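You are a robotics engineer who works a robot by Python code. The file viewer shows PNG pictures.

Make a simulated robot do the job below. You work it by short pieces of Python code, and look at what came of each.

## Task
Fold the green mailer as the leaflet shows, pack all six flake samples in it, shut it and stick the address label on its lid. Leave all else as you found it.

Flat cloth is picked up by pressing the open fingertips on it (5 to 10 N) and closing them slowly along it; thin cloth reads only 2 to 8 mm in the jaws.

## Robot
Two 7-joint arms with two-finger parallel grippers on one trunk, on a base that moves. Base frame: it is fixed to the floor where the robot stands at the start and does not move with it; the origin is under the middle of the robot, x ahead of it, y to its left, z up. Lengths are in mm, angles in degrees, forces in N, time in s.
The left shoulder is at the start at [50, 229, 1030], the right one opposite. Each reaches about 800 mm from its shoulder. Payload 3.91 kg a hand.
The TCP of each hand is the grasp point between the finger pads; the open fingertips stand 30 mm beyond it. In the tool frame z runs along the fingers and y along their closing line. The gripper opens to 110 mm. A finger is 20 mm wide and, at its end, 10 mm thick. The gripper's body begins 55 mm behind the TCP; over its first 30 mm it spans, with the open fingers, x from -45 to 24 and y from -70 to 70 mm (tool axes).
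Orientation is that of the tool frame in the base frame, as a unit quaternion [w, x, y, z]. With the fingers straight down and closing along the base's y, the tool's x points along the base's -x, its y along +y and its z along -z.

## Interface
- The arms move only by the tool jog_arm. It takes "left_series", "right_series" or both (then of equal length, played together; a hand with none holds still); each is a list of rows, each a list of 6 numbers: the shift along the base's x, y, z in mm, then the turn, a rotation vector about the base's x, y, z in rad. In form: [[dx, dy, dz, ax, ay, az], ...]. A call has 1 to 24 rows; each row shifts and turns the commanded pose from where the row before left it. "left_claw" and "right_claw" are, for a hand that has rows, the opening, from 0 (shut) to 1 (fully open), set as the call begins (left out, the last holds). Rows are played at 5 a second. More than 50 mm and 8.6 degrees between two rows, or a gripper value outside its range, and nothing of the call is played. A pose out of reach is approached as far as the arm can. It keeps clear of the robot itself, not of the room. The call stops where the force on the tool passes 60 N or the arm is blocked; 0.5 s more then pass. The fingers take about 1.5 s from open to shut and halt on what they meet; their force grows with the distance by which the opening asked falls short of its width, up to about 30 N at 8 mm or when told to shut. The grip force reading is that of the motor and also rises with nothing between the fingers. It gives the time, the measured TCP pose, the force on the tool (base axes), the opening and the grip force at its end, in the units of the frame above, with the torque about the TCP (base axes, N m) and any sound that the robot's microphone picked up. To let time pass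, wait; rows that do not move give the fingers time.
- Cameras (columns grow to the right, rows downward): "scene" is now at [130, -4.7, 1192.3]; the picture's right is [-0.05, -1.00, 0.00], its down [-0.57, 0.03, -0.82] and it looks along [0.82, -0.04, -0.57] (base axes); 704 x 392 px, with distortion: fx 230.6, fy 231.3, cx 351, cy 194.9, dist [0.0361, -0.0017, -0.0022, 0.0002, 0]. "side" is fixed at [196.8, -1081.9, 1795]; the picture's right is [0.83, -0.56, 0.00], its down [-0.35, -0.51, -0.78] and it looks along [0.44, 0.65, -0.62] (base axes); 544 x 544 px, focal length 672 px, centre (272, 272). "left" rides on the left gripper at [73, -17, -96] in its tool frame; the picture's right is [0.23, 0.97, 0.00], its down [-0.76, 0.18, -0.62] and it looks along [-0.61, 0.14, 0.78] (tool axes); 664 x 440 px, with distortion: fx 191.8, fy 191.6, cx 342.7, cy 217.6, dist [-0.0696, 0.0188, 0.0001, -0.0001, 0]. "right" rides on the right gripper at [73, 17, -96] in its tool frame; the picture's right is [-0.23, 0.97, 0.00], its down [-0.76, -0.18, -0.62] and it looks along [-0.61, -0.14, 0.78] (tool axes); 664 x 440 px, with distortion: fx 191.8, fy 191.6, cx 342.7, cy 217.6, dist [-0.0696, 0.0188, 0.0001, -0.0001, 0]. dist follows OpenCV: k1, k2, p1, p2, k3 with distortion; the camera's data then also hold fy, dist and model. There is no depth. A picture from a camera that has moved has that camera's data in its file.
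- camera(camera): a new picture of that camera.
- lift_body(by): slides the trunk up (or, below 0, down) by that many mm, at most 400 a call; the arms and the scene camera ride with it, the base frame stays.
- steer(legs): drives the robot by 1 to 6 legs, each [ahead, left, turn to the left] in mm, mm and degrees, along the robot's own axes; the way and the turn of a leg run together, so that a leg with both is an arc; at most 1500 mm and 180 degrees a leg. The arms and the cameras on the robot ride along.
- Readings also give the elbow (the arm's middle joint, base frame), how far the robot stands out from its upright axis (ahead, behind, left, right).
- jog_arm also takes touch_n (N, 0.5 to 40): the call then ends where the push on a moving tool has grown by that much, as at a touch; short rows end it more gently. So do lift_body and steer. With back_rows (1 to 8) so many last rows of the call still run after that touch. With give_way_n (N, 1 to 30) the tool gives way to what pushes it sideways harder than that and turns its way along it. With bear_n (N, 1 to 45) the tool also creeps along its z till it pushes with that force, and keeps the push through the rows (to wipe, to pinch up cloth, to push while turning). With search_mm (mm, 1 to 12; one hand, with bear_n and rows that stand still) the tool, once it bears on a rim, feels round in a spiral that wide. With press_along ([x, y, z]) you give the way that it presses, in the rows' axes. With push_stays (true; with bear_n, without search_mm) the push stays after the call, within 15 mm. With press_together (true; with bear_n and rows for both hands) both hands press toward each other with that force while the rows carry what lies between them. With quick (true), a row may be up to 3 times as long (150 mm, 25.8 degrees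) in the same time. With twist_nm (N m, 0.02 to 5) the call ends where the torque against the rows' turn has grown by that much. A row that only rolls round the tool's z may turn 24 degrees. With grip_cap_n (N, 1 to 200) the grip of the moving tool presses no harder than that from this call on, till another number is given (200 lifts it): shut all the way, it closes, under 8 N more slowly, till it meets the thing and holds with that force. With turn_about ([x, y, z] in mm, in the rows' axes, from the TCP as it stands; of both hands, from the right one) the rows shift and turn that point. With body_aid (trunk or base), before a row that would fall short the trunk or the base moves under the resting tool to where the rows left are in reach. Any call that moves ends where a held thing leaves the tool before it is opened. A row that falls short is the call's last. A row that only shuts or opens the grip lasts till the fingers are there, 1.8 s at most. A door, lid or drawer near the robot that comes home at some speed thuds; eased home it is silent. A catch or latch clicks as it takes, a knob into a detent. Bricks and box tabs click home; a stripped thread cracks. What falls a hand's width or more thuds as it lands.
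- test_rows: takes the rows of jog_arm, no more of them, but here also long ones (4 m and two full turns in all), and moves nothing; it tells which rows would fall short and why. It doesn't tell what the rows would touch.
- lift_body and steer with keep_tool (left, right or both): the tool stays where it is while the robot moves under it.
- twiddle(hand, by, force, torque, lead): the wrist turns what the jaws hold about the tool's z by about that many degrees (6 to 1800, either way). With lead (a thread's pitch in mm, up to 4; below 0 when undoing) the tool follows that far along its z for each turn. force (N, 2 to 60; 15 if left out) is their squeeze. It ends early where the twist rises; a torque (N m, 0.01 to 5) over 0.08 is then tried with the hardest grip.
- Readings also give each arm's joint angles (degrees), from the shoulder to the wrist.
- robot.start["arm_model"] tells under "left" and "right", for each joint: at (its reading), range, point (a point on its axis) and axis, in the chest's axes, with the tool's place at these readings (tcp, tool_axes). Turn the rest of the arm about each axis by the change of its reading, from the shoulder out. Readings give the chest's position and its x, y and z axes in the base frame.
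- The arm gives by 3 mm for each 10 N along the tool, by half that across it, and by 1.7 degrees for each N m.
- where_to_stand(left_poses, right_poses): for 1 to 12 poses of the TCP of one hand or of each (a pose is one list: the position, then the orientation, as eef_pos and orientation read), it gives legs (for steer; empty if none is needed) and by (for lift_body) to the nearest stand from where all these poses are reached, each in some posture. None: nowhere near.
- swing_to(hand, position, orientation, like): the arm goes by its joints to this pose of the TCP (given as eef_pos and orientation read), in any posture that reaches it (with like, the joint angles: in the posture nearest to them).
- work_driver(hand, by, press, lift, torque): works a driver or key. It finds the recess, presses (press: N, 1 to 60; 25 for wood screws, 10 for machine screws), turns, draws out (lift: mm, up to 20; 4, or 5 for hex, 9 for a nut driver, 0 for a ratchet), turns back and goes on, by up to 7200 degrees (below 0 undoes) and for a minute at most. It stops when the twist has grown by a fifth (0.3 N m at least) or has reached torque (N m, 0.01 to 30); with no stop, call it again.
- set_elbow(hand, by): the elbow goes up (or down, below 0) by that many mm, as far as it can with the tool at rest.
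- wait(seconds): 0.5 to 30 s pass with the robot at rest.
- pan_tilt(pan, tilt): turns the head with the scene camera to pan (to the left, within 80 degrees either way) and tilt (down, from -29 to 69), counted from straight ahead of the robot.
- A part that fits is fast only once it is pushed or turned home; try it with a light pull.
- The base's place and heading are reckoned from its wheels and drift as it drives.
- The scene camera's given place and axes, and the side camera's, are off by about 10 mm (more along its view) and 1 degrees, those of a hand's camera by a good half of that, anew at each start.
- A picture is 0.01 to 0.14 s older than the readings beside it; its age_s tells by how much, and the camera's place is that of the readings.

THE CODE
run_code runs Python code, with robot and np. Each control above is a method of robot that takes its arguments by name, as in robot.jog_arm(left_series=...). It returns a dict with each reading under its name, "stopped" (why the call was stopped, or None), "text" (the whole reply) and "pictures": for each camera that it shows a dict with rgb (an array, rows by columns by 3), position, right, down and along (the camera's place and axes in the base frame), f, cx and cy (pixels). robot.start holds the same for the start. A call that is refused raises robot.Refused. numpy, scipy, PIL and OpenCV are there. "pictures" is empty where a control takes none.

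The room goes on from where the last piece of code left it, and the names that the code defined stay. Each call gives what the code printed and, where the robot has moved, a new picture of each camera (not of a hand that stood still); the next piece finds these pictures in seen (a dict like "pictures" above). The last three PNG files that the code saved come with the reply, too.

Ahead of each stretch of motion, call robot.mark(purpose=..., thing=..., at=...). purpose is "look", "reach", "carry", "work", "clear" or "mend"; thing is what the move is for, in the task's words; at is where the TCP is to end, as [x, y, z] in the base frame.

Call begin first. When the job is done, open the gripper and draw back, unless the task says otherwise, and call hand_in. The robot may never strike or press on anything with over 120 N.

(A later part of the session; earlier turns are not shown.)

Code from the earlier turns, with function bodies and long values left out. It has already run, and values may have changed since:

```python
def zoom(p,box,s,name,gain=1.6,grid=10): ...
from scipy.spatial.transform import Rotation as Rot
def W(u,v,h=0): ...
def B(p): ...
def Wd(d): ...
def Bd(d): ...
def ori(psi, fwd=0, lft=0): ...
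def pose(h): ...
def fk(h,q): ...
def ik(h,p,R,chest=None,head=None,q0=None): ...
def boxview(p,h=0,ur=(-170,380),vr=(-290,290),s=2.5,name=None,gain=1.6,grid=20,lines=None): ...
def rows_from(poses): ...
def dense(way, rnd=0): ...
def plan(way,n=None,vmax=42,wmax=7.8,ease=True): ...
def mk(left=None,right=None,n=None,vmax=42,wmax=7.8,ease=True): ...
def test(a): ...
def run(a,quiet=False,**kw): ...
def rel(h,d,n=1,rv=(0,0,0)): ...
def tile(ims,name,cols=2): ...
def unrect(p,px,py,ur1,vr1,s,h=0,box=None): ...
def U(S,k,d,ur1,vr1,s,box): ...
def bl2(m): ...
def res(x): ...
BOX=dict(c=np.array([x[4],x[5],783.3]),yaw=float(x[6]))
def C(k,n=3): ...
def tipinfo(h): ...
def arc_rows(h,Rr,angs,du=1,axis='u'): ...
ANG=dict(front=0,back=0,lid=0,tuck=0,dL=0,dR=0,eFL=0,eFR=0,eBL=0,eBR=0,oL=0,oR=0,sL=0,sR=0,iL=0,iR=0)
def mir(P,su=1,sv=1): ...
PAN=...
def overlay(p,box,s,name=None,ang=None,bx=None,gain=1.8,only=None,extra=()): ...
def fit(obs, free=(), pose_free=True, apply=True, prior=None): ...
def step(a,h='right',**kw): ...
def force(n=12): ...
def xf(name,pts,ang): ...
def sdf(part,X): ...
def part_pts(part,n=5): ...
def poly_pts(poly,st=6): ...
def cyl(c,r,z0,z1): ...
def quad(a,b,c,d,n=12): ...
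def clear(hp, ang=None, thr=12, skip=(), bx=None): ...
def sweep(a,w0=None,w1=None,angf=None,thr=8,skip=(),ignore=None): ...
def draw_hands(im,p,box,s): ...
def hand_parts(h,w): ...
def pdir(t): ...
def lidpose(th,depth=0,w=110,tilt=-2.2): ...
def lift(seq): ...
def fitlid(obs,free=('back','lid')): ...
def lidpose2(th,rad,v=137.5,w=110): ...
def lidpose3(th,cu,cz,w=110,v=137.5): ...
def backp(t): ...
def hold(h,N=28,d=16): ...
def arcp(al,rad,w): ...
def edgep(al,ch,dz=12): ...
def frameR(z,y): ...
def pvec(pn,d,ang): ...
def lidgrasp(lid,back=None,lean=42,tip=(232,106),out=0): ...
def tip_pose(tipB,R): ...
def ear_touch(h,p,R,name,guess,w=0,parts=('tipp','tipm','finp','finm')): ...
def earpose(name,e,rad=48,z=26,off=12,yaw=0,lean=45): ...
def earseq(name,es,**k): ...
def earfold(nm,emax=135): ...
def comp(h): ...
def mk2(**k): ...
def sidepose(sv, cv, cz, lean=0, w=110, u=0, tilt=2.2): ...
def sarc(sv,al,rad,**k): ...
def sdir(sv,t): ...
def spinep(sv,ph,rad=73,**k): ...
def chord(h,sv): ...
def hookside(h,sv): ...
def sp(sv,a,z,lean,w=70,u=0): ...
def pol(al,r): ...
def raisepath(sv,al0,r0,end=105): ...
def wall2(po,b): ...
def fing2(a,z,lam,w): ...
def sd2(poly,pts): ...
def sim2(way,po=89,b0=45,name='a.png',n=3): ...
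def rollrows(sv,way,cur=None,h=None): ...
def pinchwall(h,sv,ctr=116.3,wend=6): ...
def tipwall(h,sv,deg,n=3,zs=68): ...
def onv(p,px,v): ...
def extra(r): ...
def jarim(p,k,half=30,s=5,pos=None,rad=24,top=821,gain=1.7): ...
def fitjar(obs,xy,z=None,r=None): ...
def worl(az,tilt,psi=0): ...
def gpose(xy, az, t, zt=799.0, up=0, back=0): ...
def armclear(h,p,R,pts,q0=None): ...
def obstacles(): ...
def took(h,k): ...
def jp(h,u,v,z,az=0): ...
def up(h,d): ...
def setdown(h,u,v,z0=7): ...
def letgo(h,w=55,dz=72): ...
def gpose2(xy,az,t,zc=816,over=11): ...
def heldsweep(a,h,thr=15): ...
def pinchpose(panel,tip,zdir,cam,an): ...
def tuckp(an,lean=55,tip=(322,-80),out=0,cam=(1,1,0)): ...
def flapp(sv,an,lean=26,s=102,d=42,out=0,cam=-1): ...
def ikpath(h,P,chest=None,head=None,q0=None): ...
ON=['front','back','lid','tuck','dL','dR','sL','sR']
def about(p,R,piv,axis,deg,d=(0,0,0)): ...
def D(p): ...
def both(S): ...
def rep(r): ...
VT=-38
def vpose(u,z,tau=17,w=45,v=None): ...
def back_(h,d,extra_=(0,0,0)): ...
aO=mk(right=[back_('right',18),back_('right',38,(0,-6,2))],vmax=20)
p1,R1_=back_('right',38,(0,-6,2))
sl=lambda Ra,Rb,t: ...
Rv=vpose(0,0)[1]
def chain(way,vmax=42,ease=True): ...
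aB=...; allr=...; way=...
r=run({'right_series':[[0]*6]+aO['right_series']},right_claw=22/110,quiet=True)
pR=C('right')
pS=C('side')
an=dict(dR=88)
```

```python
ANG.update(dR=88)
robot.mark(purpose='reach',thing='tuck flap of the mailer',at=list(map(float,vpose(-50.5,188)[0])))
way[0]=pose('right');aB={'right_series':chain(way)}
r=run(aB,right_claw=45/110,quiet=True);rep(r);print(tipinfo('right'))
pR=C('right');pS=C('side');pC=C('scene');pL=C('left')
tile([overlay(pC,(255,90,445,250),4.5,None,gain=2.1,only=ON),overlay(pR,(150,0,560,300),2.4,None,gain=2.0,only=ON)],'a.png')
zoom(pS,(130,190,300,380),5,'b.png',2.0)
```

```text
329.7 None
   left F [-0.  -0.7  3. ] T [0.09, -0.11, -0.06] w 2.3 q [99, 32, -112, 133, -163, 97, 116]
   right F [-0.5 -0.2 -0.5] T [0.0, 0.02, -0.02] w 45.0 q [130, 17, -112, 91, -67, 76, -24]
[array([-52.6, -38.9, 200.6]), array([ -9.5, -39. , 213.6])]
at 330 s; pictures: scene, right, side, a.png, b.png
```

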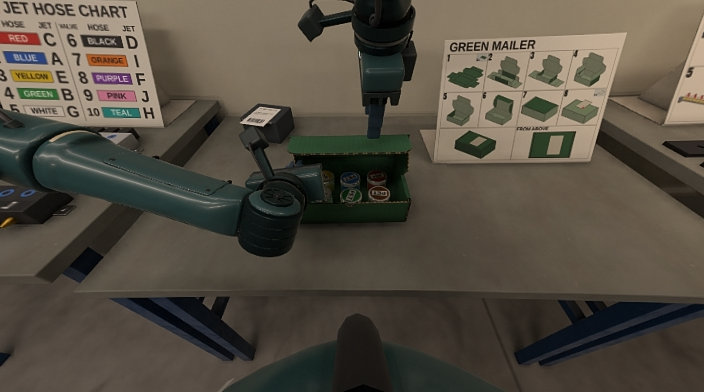

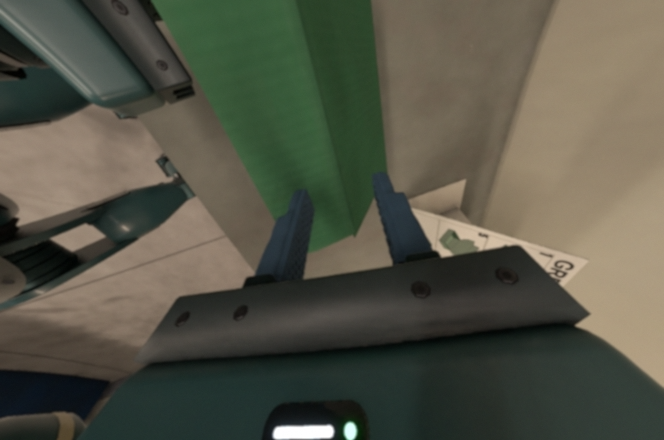

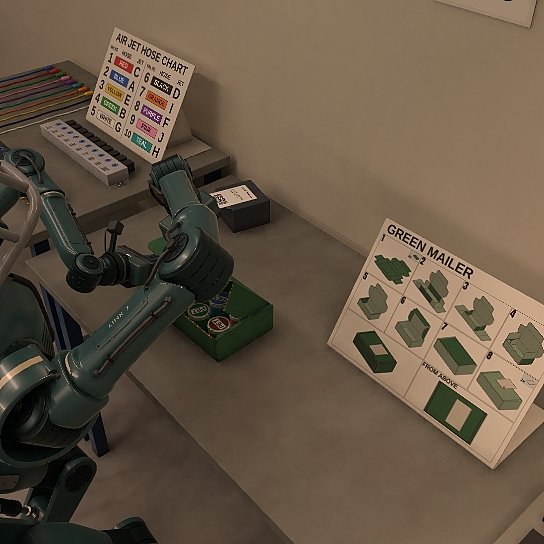

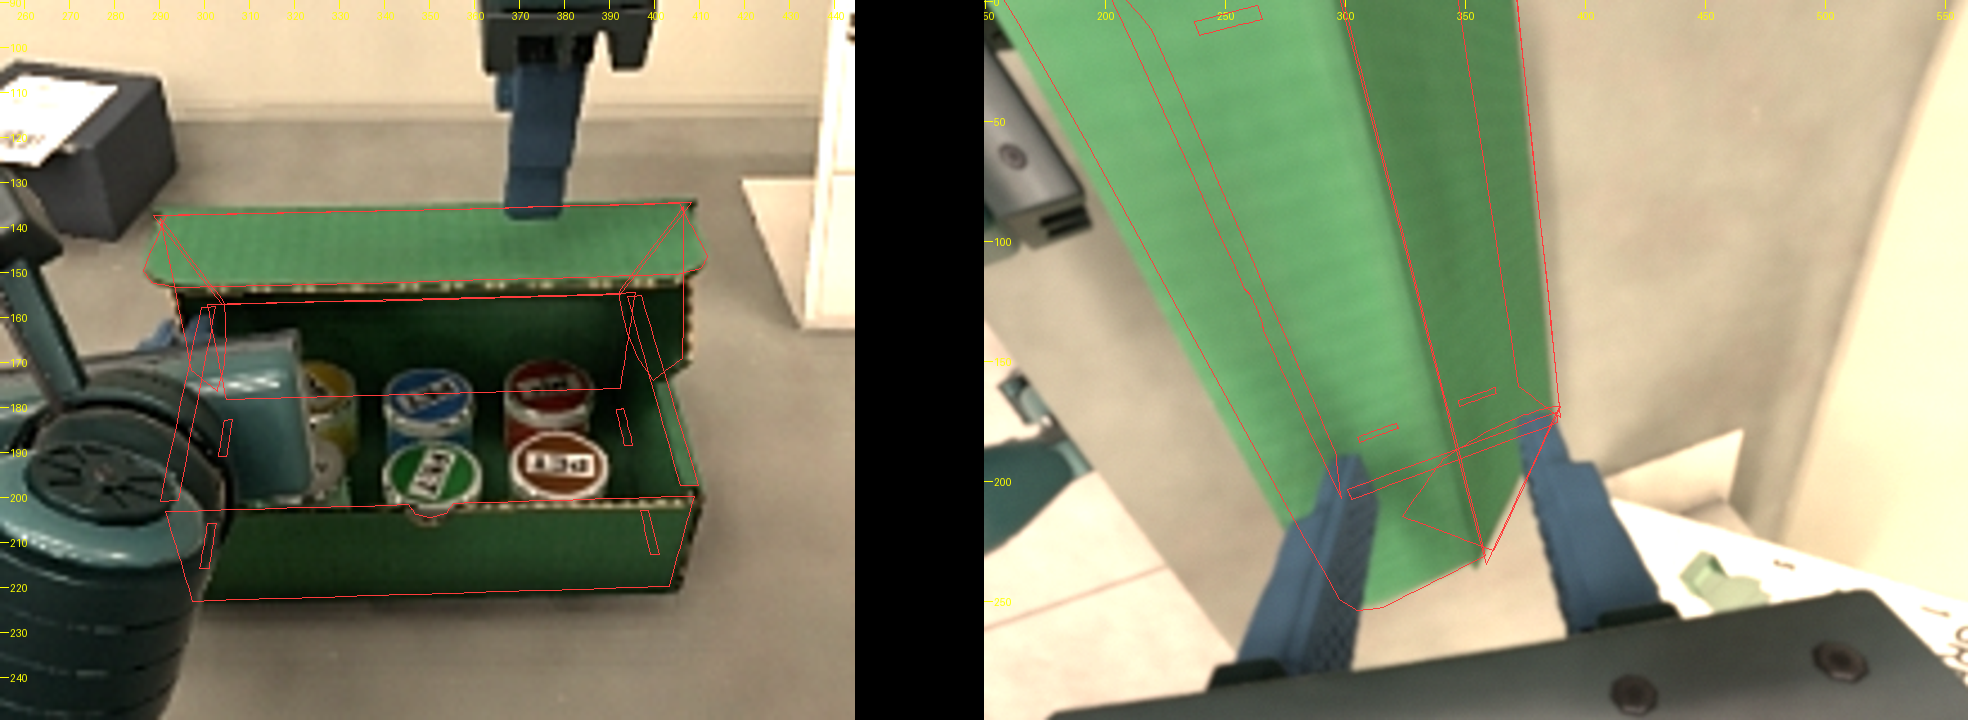

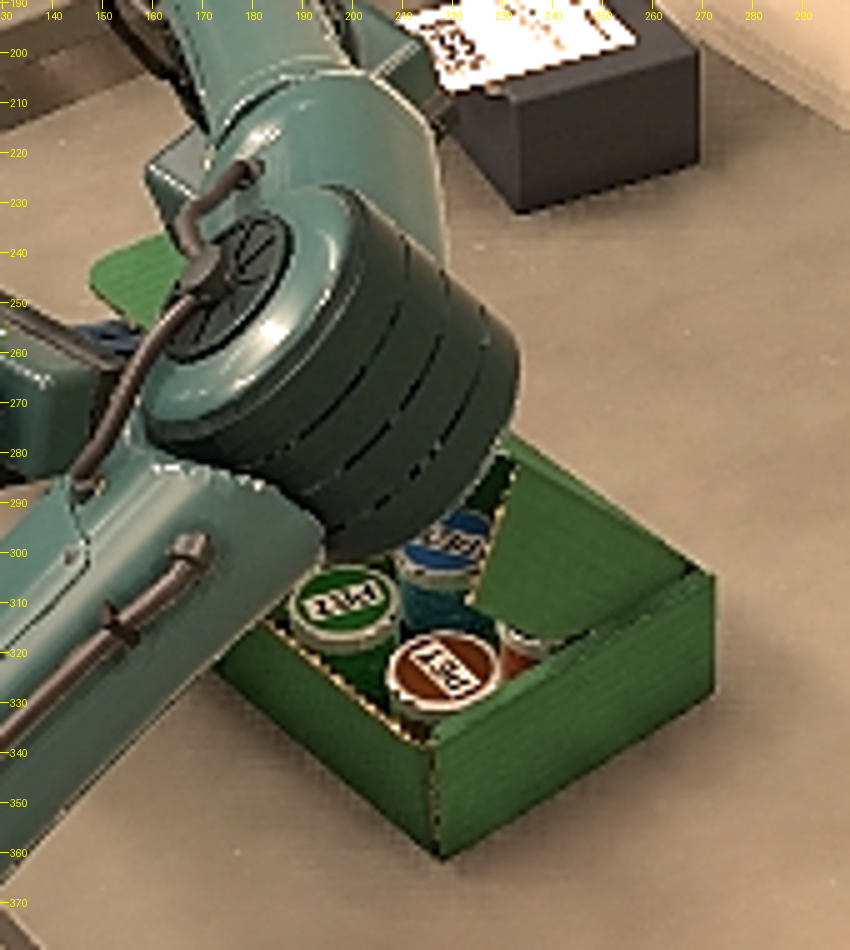

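```python
obs=[(pC,'lid',(295,110,-2),(288.5,136.0)),(pC,'lid',(295,-110,-2),(409,133.8)),(pC,'tuck',((358.5,90,-1.5),(358.5,-90,-1.5)),(310,153.3)),(pC,'tuck',((358.5,90,-1.5),(358.5,-90,-1.5)),(390,152.2)),
(pC,'front',((-145.2,118,-1.5),(-145.2,10,-1.5)),(320,202.6)),(pC,'front',((-145.2,-118,-1.5),(-145.2,-10,-1.5)),(400,201.9)),(pC,'front',(-135.7,0,-1.5),(349.3,205)),(pC,'base',((-79,118,-3),(-79,-118,-3)),(310,223)),(pC,'base',((-79,118,-3),(-79,-118,-3)),(400,221.5)),
(pR,'lid',(295,-110,-2.5),(355,236)),(pR,'lid',((295,-110,-3),(295,110,-3)),(298,10)),(pR,'lid',((146.3,-110,-3),(146.3,110,-3)),(372.5,10)),(pR,'lid',((146.3,-110,-3),(146.3,110,-3)),(386,160)),(pR,'tuck',((358.5,90,-3),(358.5,-90,-3)),(188,80))]
fit(obs,('lid','tuck'));print(BOX)
def prof(an=None):
    an={**ANG,**(an or {})};return xf('lid',[(146.3,0,-1.2),(295,0,-1.2)],an)[:,[0,2]],xf('tuck',[(358.5,0,-1.2)],an)[0,[0,2]]
print(prof())
Tb=xf('tuck',[(295+40,0,-3)],ANG)[0];T0=(Tb[0]+9.6,Tb[2]+2.9);print(T0)
def stopp(u=94,v=-5,z=48,lean=8): return tip_pose((u,v,z),ori(180,lean))
print(ik('left',*stopp()),clear({'left':(*stopp(),90),'right':(*vpose(*T0),45)},thr=35))
```

```text
shift [-3.8  0.3] dyaw -0.67 {'lid': 40.9, 'tuck': 40.0} res [-0.5  1.9 -0.5  1.9 -0.1  0.4 -1.5  0.5  0.5  1.5 -2.2 -1.7  0.2  0.4
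  0.2 -0.3 -1.2  3.6]
{'c': array([708.6, -81.3, 783.3]), 'yaw': np.float64(8.834024202233115)}
(array([[ 76.7,  67.8],
       [-21.6, 179.3]]), array([-84.4, 188.8]))
(np.float64(-51.32446236343018), np.float64(189.97338297203456))
(array([  85.4,   -2. ,  -75.2,   45.4, -109.6,   91.8,   46. ]), np.float64(0.011441733189166524), array([ 524. ,   90.1, 1015.7])) [(3.3, 'r', 'tipm', 'tuck'), (3.9, 'l', 'finm', 'back'), (3.9, 'l', 'finm', 'lid'), (3.9, 'l', 'finp', 'back'), (3.9, 'l', 'finp', 'lid'), (4.4, 'l', 'tipm', 'back'), (4.4, 'l', 'tipm', 'lid'), (4.4, 'l', 'tipp', 'back'), (4.4, 'l', 'tipp', 'lid'), (12.0, 'l', 'rear', 'lid'), (20.9, 'r', 'finm', 'tuck'), (22.9, 'l', 'tipp', 'in_red'), (24.9, 'l', 'wrist', 'R.body'), (25.1, 'l', 'tipm', 'in_yellow'), (26.7, 'l', 'body', 'lid'), (27.3, 'r', 'tipp', 'lid'), (27.3, 'r', 'tipp', 'tuck'), (30.1, 'l', 'wrist', 'R.finp'), (31.5, 'r', 'tipm', 'lid'), (32.5, 'l', 'wrist', 'R.tipp'), (33.6, 'l', 'finp', 'in_red'), (34.1, 'l', 'finm', 'in_yellow')]
at 330 s; pictures: none, as the robot has not moved
```

```python
VT=-34
def stopp(u=92.5,v=-28,z=53,fwd=2,out=25): return tip_pose((u,v,z),ori(180,fwd,-out))
print(ik('left',*stopp()),clear({'left':(*stopp(),10),'right':(*vpose(*T0),45)},thr=30))
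aT=mk(right=vpose(T0[0],T0[1]-3),vmax=8)
aO=mk(left=[back_('left',18),back_('left',38,(0,6,2))],vmax=20)
p1,R1_=back_('left',38,(0,6,2));Rs=stopp()[1]
way=[(p1,R1_)]+[tip_pose(t_,sl(R1_,Rs,f_)) for t_,f_ in [((-60,148,118),.16),((-10,195,135),.45),((75,175,130),.8),((118,80,105),1),((106,-15,85),1)]]+[stopp(96,z=62),stopp()]
aB={'left_series':chain(way)};allr={'left_series':aO['left_series']+aB['left_series']};test(allr);sweep(allr,w1={'left':22},thr=20)
```

```text
(array([ 79. ,   4.6, -62.5,  47.9, -98.4,  84. ,  39.8]), np.float64(0.011004643021575163), array([516.5, 126.6, 984.7])) [(3.3, 'r', 'tipm', 'tuck'), (3.9, 'l', 'finm', 'back'), (3.9, 'l', 'finm', 'lid'), (5.0, 'l', 'tipm', 'back'), (5.0, 'l', 'tipm', 'lid'), (5.3, 'l', 'tipp', 'back'), (5.3, 'l', 'tipp', 'lid'), (8.8, 'l', 'rear', 'lid'), (9.3, 'l', 'finp', 'lid'), (9.6, 'l', 'finp', 'back'), (14.9, 'l', 'body', 'lid'), (20.9, 'r', 'finm', 'tuck'), (27.0, 'l', 'tipm', 'in_blue'), (27.3, 'r', 'tipp', 'lid'), (27.3, 'r', 'tipp', 'tuck')]
19 rows: every row is in reach
clearance: [(0.5, 'l', 'tipm', 'dL', 'row0'), (0.7, 'l', 'finm', 'dL', 'row0'), (1.6, 'l', 'finp', 'dL', 'row0'), (1.6, 'l', 'tipp', 'dL', 'row0'), (3.8, 'l', 'finm', 'back', 'row19'), (3.8, 'l', 'finm', 'lid', 'row19'), (5.0, 'l', 'tipm', 'back', 'row19'), (5.0, 'l', 'tipm', 'lid', 'row19'), (5.4, 'l', 'tipp', 'back', 'row19'), (5.4, 'l', 'tipp', 'lid', 'row19'), (8.8, 'l', 'rear', 'lid', 'row19'), (10.6, 'l', 'finp', 'lid', 'row19'), (12.0, 'l', 'finp', 'back', 'row19'), (12.9, 'r', 'tipm', 'tuck', 'row0')]
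at 330 s; pictures: scene, side
```

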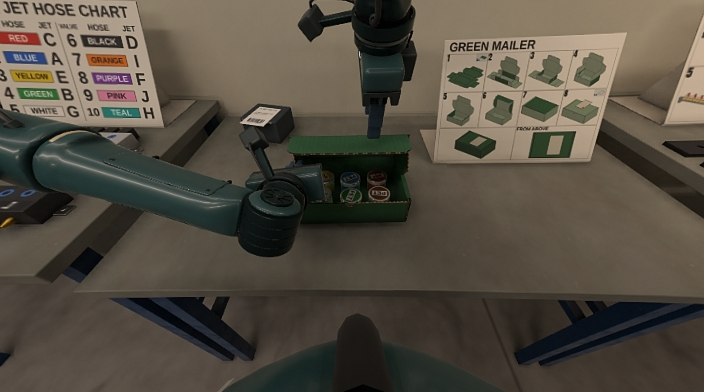

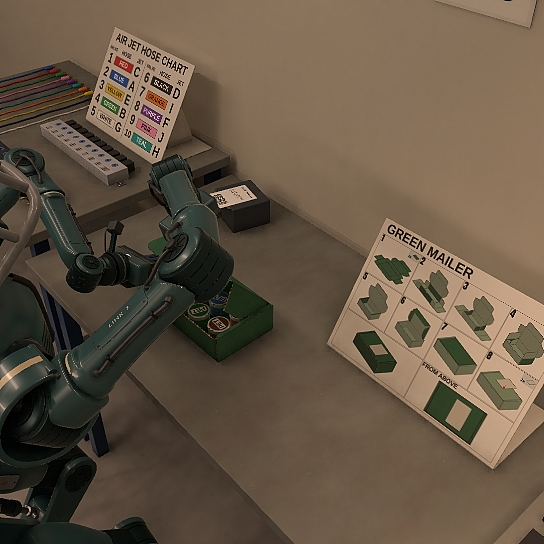

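```python
ps=C('scene',3);pl=C('left',3);pr=C('right',3);pd=C('side',3)
tile([zoom(ps,[0,0,704,392],1.4,None,1.3),zoom(pl,[0,0,664,440],1.3,None,1.3),zoom(pr,[0,0,664,440],1.3,None,1.3),zoom(pd,[100,100,444,444],1.7,None,1.3)],'a.png')
for n in PAN: print(n,PAN[n])
print(tipinfo('left'),tipinfo('right'))
```

```text
base (None, None, None, [(-77.3, 120.0), (77.3, 120.0), (77.3, -120.0), (-77.3, -120.0)])
front ('base', (-77.3, 0), (0, 1), [(-77.3, 118), (-145.2, 118), (-145.2, 10), (-138.5, 7), (-135.7, 0), (-138.5, -7), (-145.2, -10), (-145.2, -118), (-77.3, -118)])
back ('base', (77.3, 0), (0, -1), [(77.3, 118), (146.3, 118), (146.3, -118), (77.3, -118)])
lid ('back', (146.3, 0), (0, -1), [(146.3, 110), (295, 110), (295, -110), (146.3, -110)])
tuck ('lid', (295, 0), (0, -1), [(295, 105), (344.5, 105), (354.5, 100), (358.5, 90), (358.5, -90), (354.5, -100), (344.5, -105), (295, -105)])
dL ('lid', (0, 110), (1, 0), [(148, 110), (149, 118), (160, 135), (180, 153), (210, 170), (267, 170), (287, 110)])
eFL ('front', (0, 118), (1, 0), [(-79.5, 118), (-79.5, 186), (-83, 190), (-128, 190), (-141, 166), (-143.5, 118)])
eBL ('back', (0, 118), (1, 0), [(79.5, 118), (79.5, 186), (83, 190), (128, 190), (141, 166), (143.5, 118)])
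oL ('base', (0, 120.0), (1, 0), [(-77, 120.0), (-77, 189.5), (77, 189.5), (77, 120.0)])
sL ('oL', (0, 189.5), (1, 0), [(-73.5, 189.5), (-73.5, 197.5), (73.5, 197.5), (73.5, 189.5)])
iL ('sL', (0, 197.5), (1, 0), [(-73.5, 197.5), (-71, 264), (71, 264), (73.5, 197.5)])
dR ('lid', (0, -110), (-1, 0), [(148, -110), (149, -118), (160, -135), (180, -153), (210, -170), (267, -170), (287, -110)])
eFR ('front', (0, -118), (-1, 0), [(-79.5, -118), (-79.5, -186), (-83, -190), (-128, -190), (-141, -166), (-143.5, -118)])
eBR ('back', (0, -118), (-1, 0), [(79.5, -118), (79.5, -186), (83, -190), (128, -190), (141, -166), (143.5, -118)])
oR ('base', (0, -120.0), (-1, 0), [(-77, -120.0), (-77, -189.5), (77, -189.5), (77, -120.0)])
sR ('oR', (0, -189.5), (-1, 0), [(-73.5, -189.5), (-73.5, -197.5), (73.5, -197.5), (73.5, -189.5)])
iR ('sR', (0, -197.5), (-1, 0), [(-73.5, -197.5), (-71, -264), (71, -264), (73.5, -197.5)])
[array([-21.8, 105.4, 117.2]), array([-21.6, 103.2, 117.4])] [array([-48.3, -39.8, 200.6]), array([ -5.3, -39.3, 213.6])]
at 330 s; pictures: a.png
```

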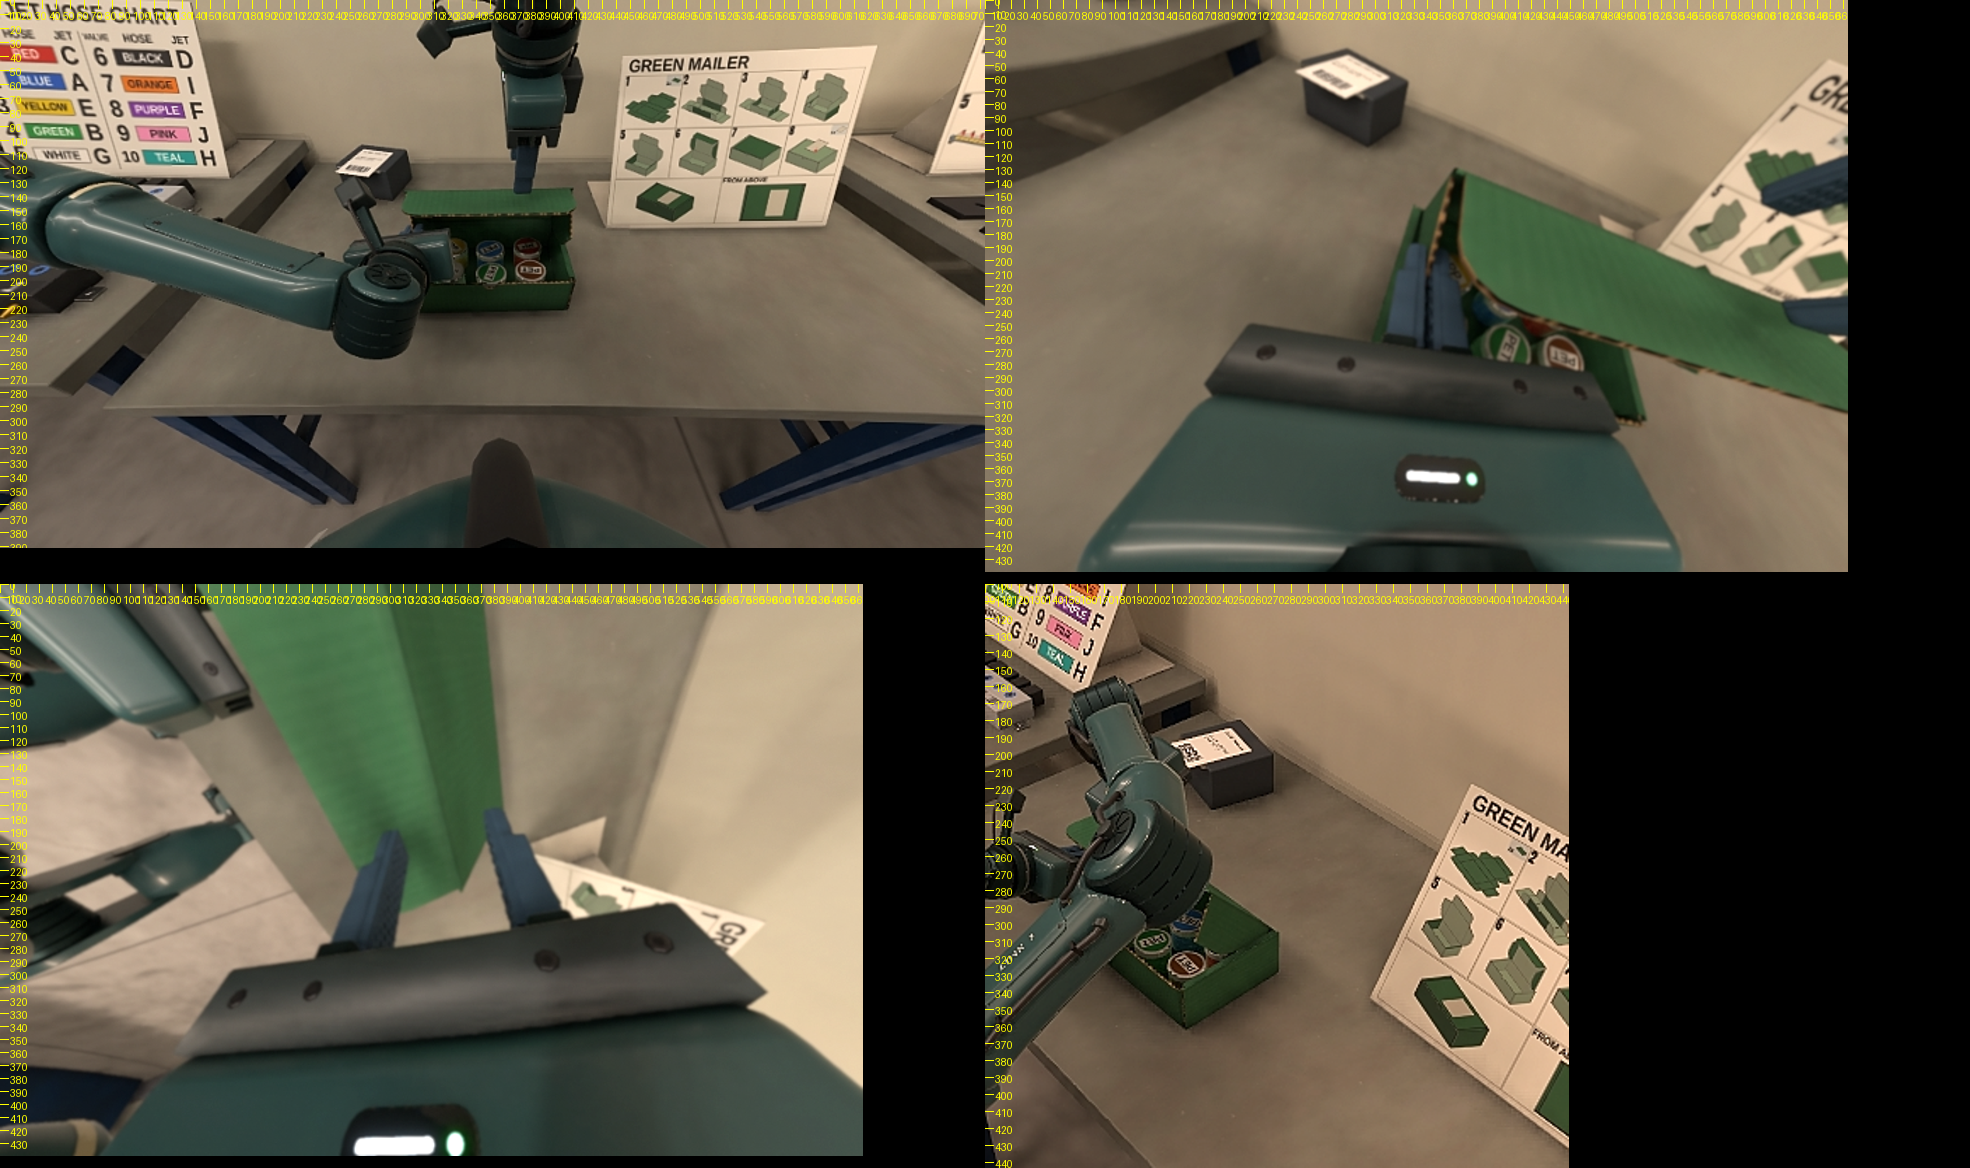

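```python
pT,RT=vpose(T0[0],T0[1]-3)
robot.mark(purpose='reach',thing="green mailer's tuck",at=[float(x) for x in pT])
r=run(aT,quiet=True);rep(r);print(tipinfo('right'),tipinfo('left'))
pl=C('left',3);pr=C('right',3);ps=C('scene',3)
tile([overlay(pl,[280,100,664,340],2.5,None,gain=1.5,only=ON),overlay(pr,[150,60,500,300],2.5,None,gain=1.3,only=ON),overlay(ps,[250,100,450,240],4.5,None,gain=1.6,only=ON)],'a.png')
```

```text
330.8 None
   left F [ 0.5 -0.6  1.6] T [0.07, -0.2, -0.02] w 2.3 q [99, 32, -112, 133, -163, 97, 116]
   right F [-0.5 -1.2  1.6] T [-0.07, 0.03, 0.03] w 45.0 q [130, 16, -113, 93, -68, 74, -21]
[array([-49.3, -34.4, 185.4]), array([ -6.2, -34.3, 198.4])] [array([-22. , 105.6, 117. ]), array([-21.8, 103.3, 117.2])]
at 331 s; pictures: scene, right, side, a.png
```

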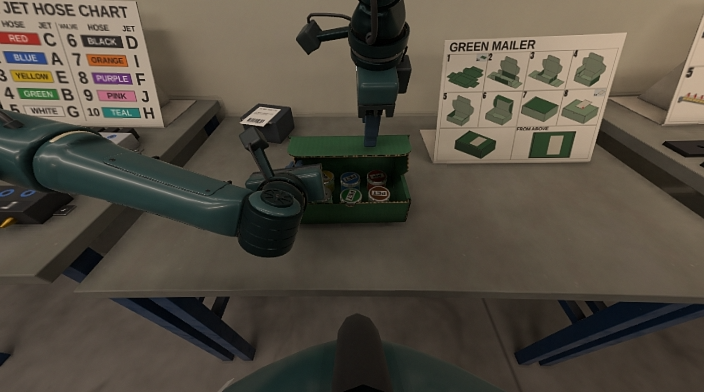

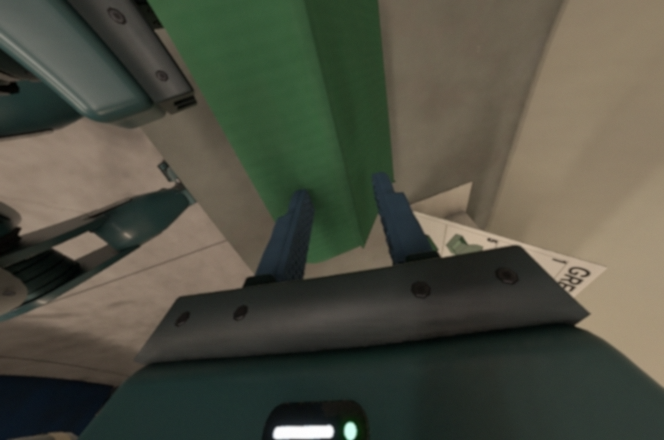

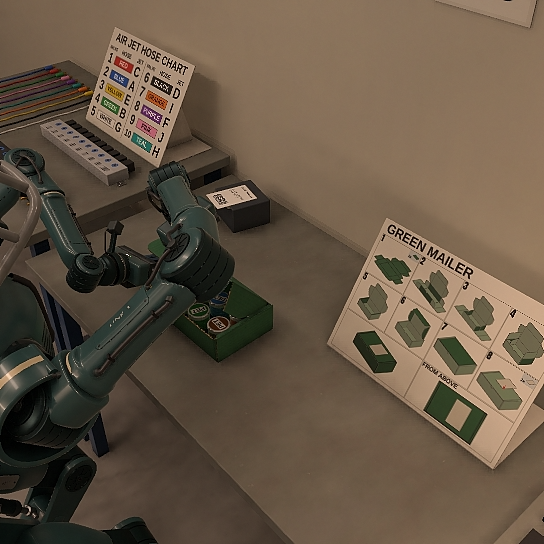

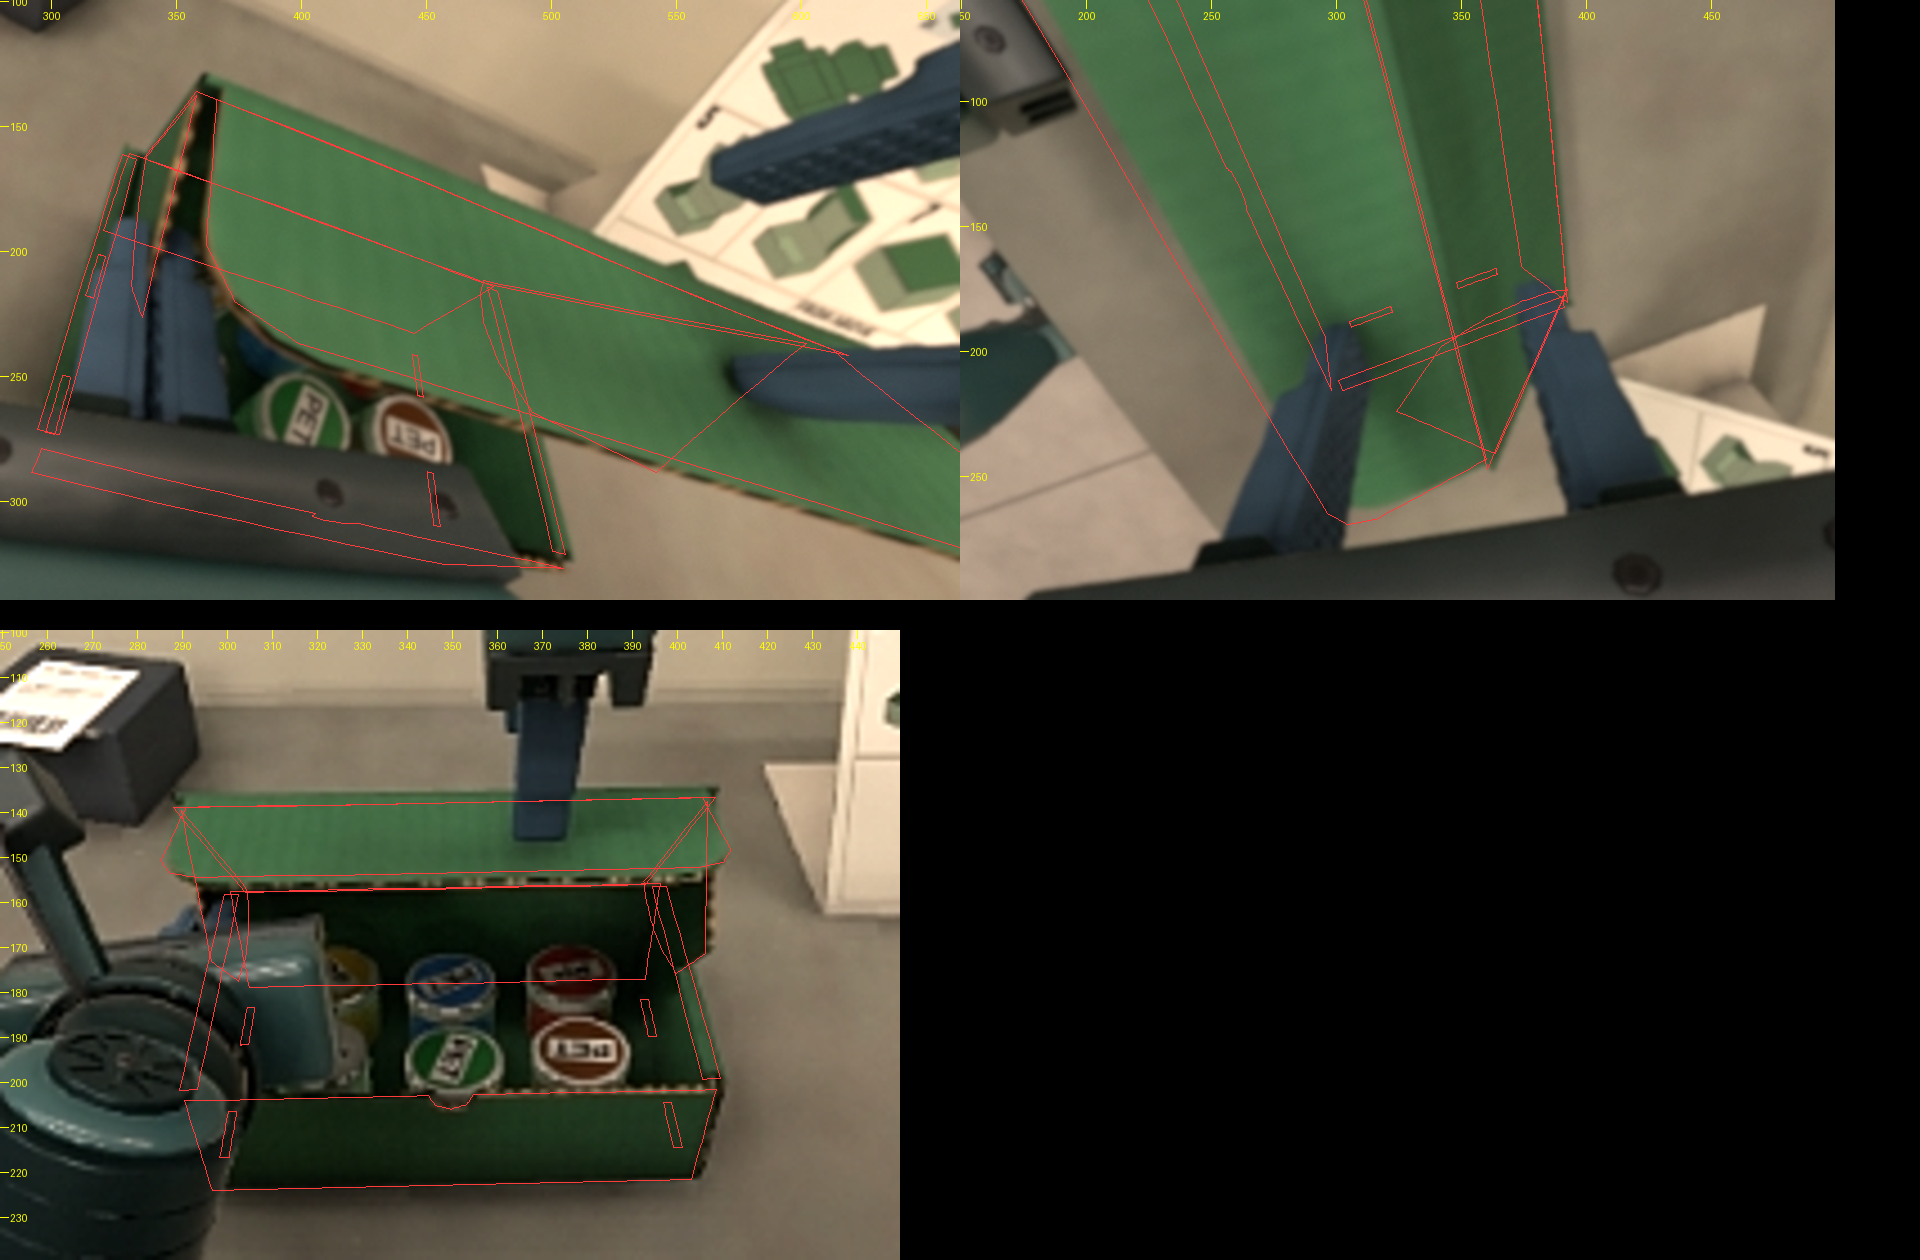

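```python
pe=pose('left')[0]+np.sum(np.array(aO['left_series'])[:,:3],0)
robot.mark(purpose='clear',thing="green mailer's left dust flap",at=[float(x) for x in pe])
r=run({'left_series':[[0]*6]+aO['left_series']},quiet=True,left_claw=22/110);rep(r);print(tipinfo('right'),tipinfo('left'))
pl=C('left',3);pr=C('right',3);ps=C('scene',3)
tile([overlay(pl,[280,100,664,340],2.5,None,gain=1.5,only=ON),zoom(pl,[290,120,420,280],6,None,2.0),overlay(ps,[250,100,450,240],4.5,None,gain=1.6,only=ON),zoom(ps,[250,100,450,240],4.5,None,2)],'a.png')
```

```text
332.6 None
   left F [ 0.7 -0.2  0.7] T [0.0, 0.01, 0.0] w 22.3 q [106, 30, -115, 140, -157, 101, 123]
   right F [ 0.7 -0.6  1.4] T [-0.02, 0.03, 0.0] w 45.1 q [130, 16, -113, 93, -68, 74, -21]
[array([-49.3, -33.8, 185. ]), array([ -6.2, -33.8, 198.2])] [array([-58. , 118.3, 131.1]), array([-56.1,  96.1, 132.9])]
at 333 s; pictures: scene, left, side, a.png
```

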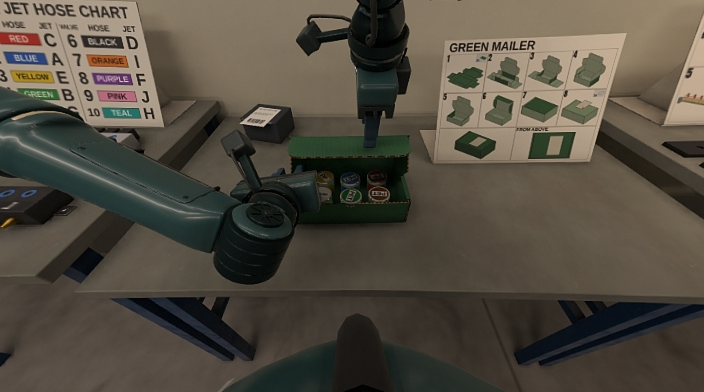

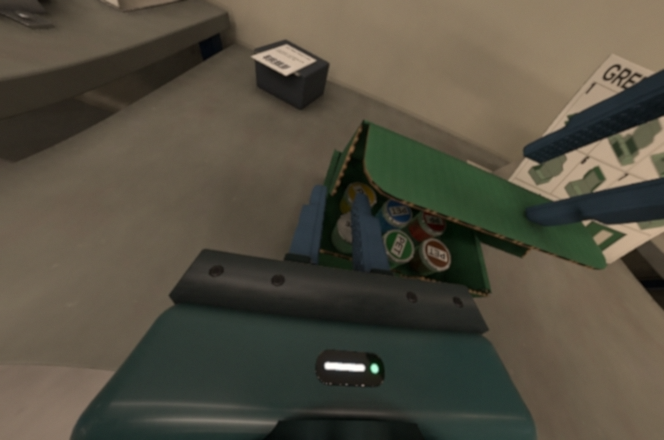

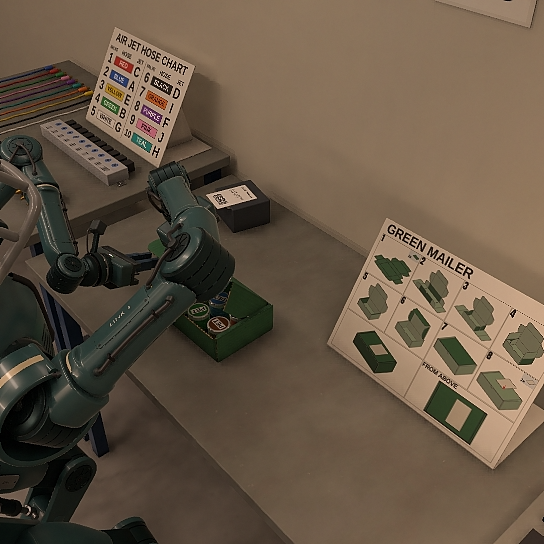

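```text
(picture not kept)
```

```python
print([B(p+R.apply([0,0,30])) for p,R in way])
way[0]=pose('left')
aB={'left_series':chain(way)}
test(aB);sweep(aB,w1={'left':10},thr=14)
print(B(way[-1][0]+way[-1][1].apply([0,0,30])), Bd(way[-1][1].apply([0,0,1])),Bd(way[-1][1].apply([0,1,0])),Bd(way[-1][1].apply([1,0,0])))
```

```text
[array([-57.3, 108.3, 132.2]), array([-60., 148., 118.]), array([-10., 195., 135.]), array([ 75., 175., 130.]), array([118.,  80., 105.]), array([106., -15.,  85.]), array([ 96., -28.,  62.]), array([ 92.5, -28. ,  53. ])]
15 rows: every row is in reach
clearance: [(-2.0, 'r', 'tipm', 'tuck', 'row0'), (3.9, 'l', 'finm', 'back', 'row15'), (3.9, 'l', 'finm', 'lid', 'row15'), (5.0, 'l', 'tipm', 'back', 'row15'), (5.0, 'l', 'tipm', 'lid', 'row15'), (5.3, 'l', 'tipp', 'back', 'row15'), (5.3, 'l', 'tipp', 'lid', 'row15'), (8.8, 'l', 'rear', 'lid', 'row15'), (9.3, 'l', 'finp', 'lid', 'row15'), (9.6, 'l', 'finp', 'back', 'row15'), (12.5, 'l', 'tipp', 'dL', 'row1')]
[ 92.5 -28.   53. ] [ 0.  -0.4 -0.9] [-0.  -0.9  0.4] [1. 0. 0.]
at 333 s; pictures: scene, side
```

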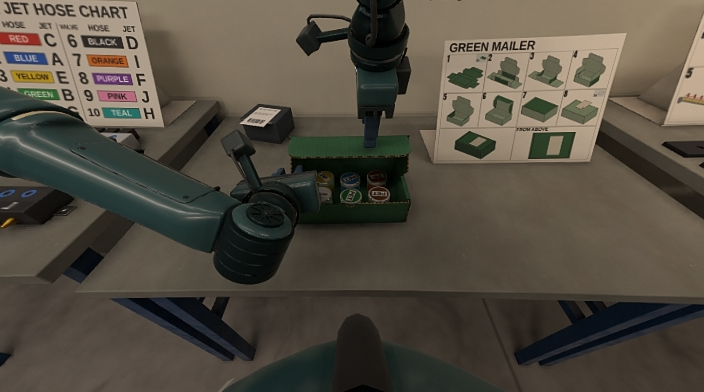

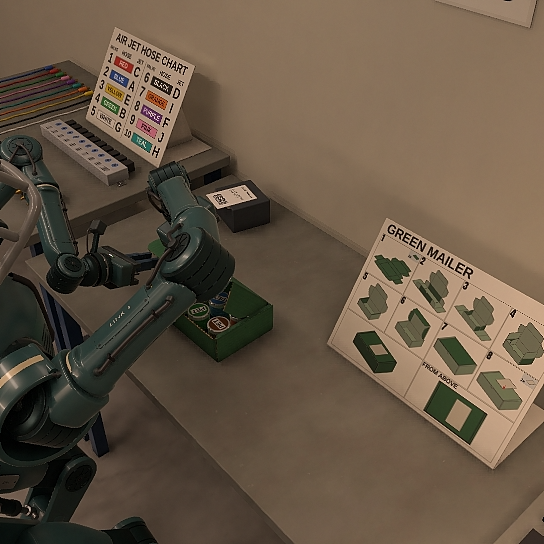

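```python
LAB2=[pl]
robot.mark(purpose='reach',thing="green mailer's back wall (to steady it)",at=[float(x) for x in way[-1][0]])
r=run(aB,quiet=True,left_claw=10/110);rep(r);print(tipinfo('right'),tipinfo('left'))
pl=C('left',3);pr=C('right',3);ps=C('scene',3)
tile([overlay(pl,[100,20,600,340],1.9,None,gain=1.5,only=ON),overlay(pr,[150,60,500,300],2.5,None,gain=1.3,only=ON),overlay(ps,[250,100,450,240],4.5,None,gain=1.6,only=ON),zoom(ps,[250,100,450,240],4.5,None,2)],'a.png')
```

```text
336.1 None
   left F [ 0.2 -0.3 -0.3] T [0.03, -0.02, -0.03] w 9.2 q [95, 7, -101, 49, -62, 68, 38]
   right F [-0.9  1.3  0.9] T [0.02, 0.03, 0.01] w 45.1 q [130, 16, -112, 93, -68, 74, -21]
[array([-49.3, -33.8, 184.9]), array([ -6.2, -33.9, 198.1])] [array([ 91. , -22.6,  50.8]), array([ 91.1, -31. ,  54.6])]
at 336 s; pictures: scene, left, side, a.png
```

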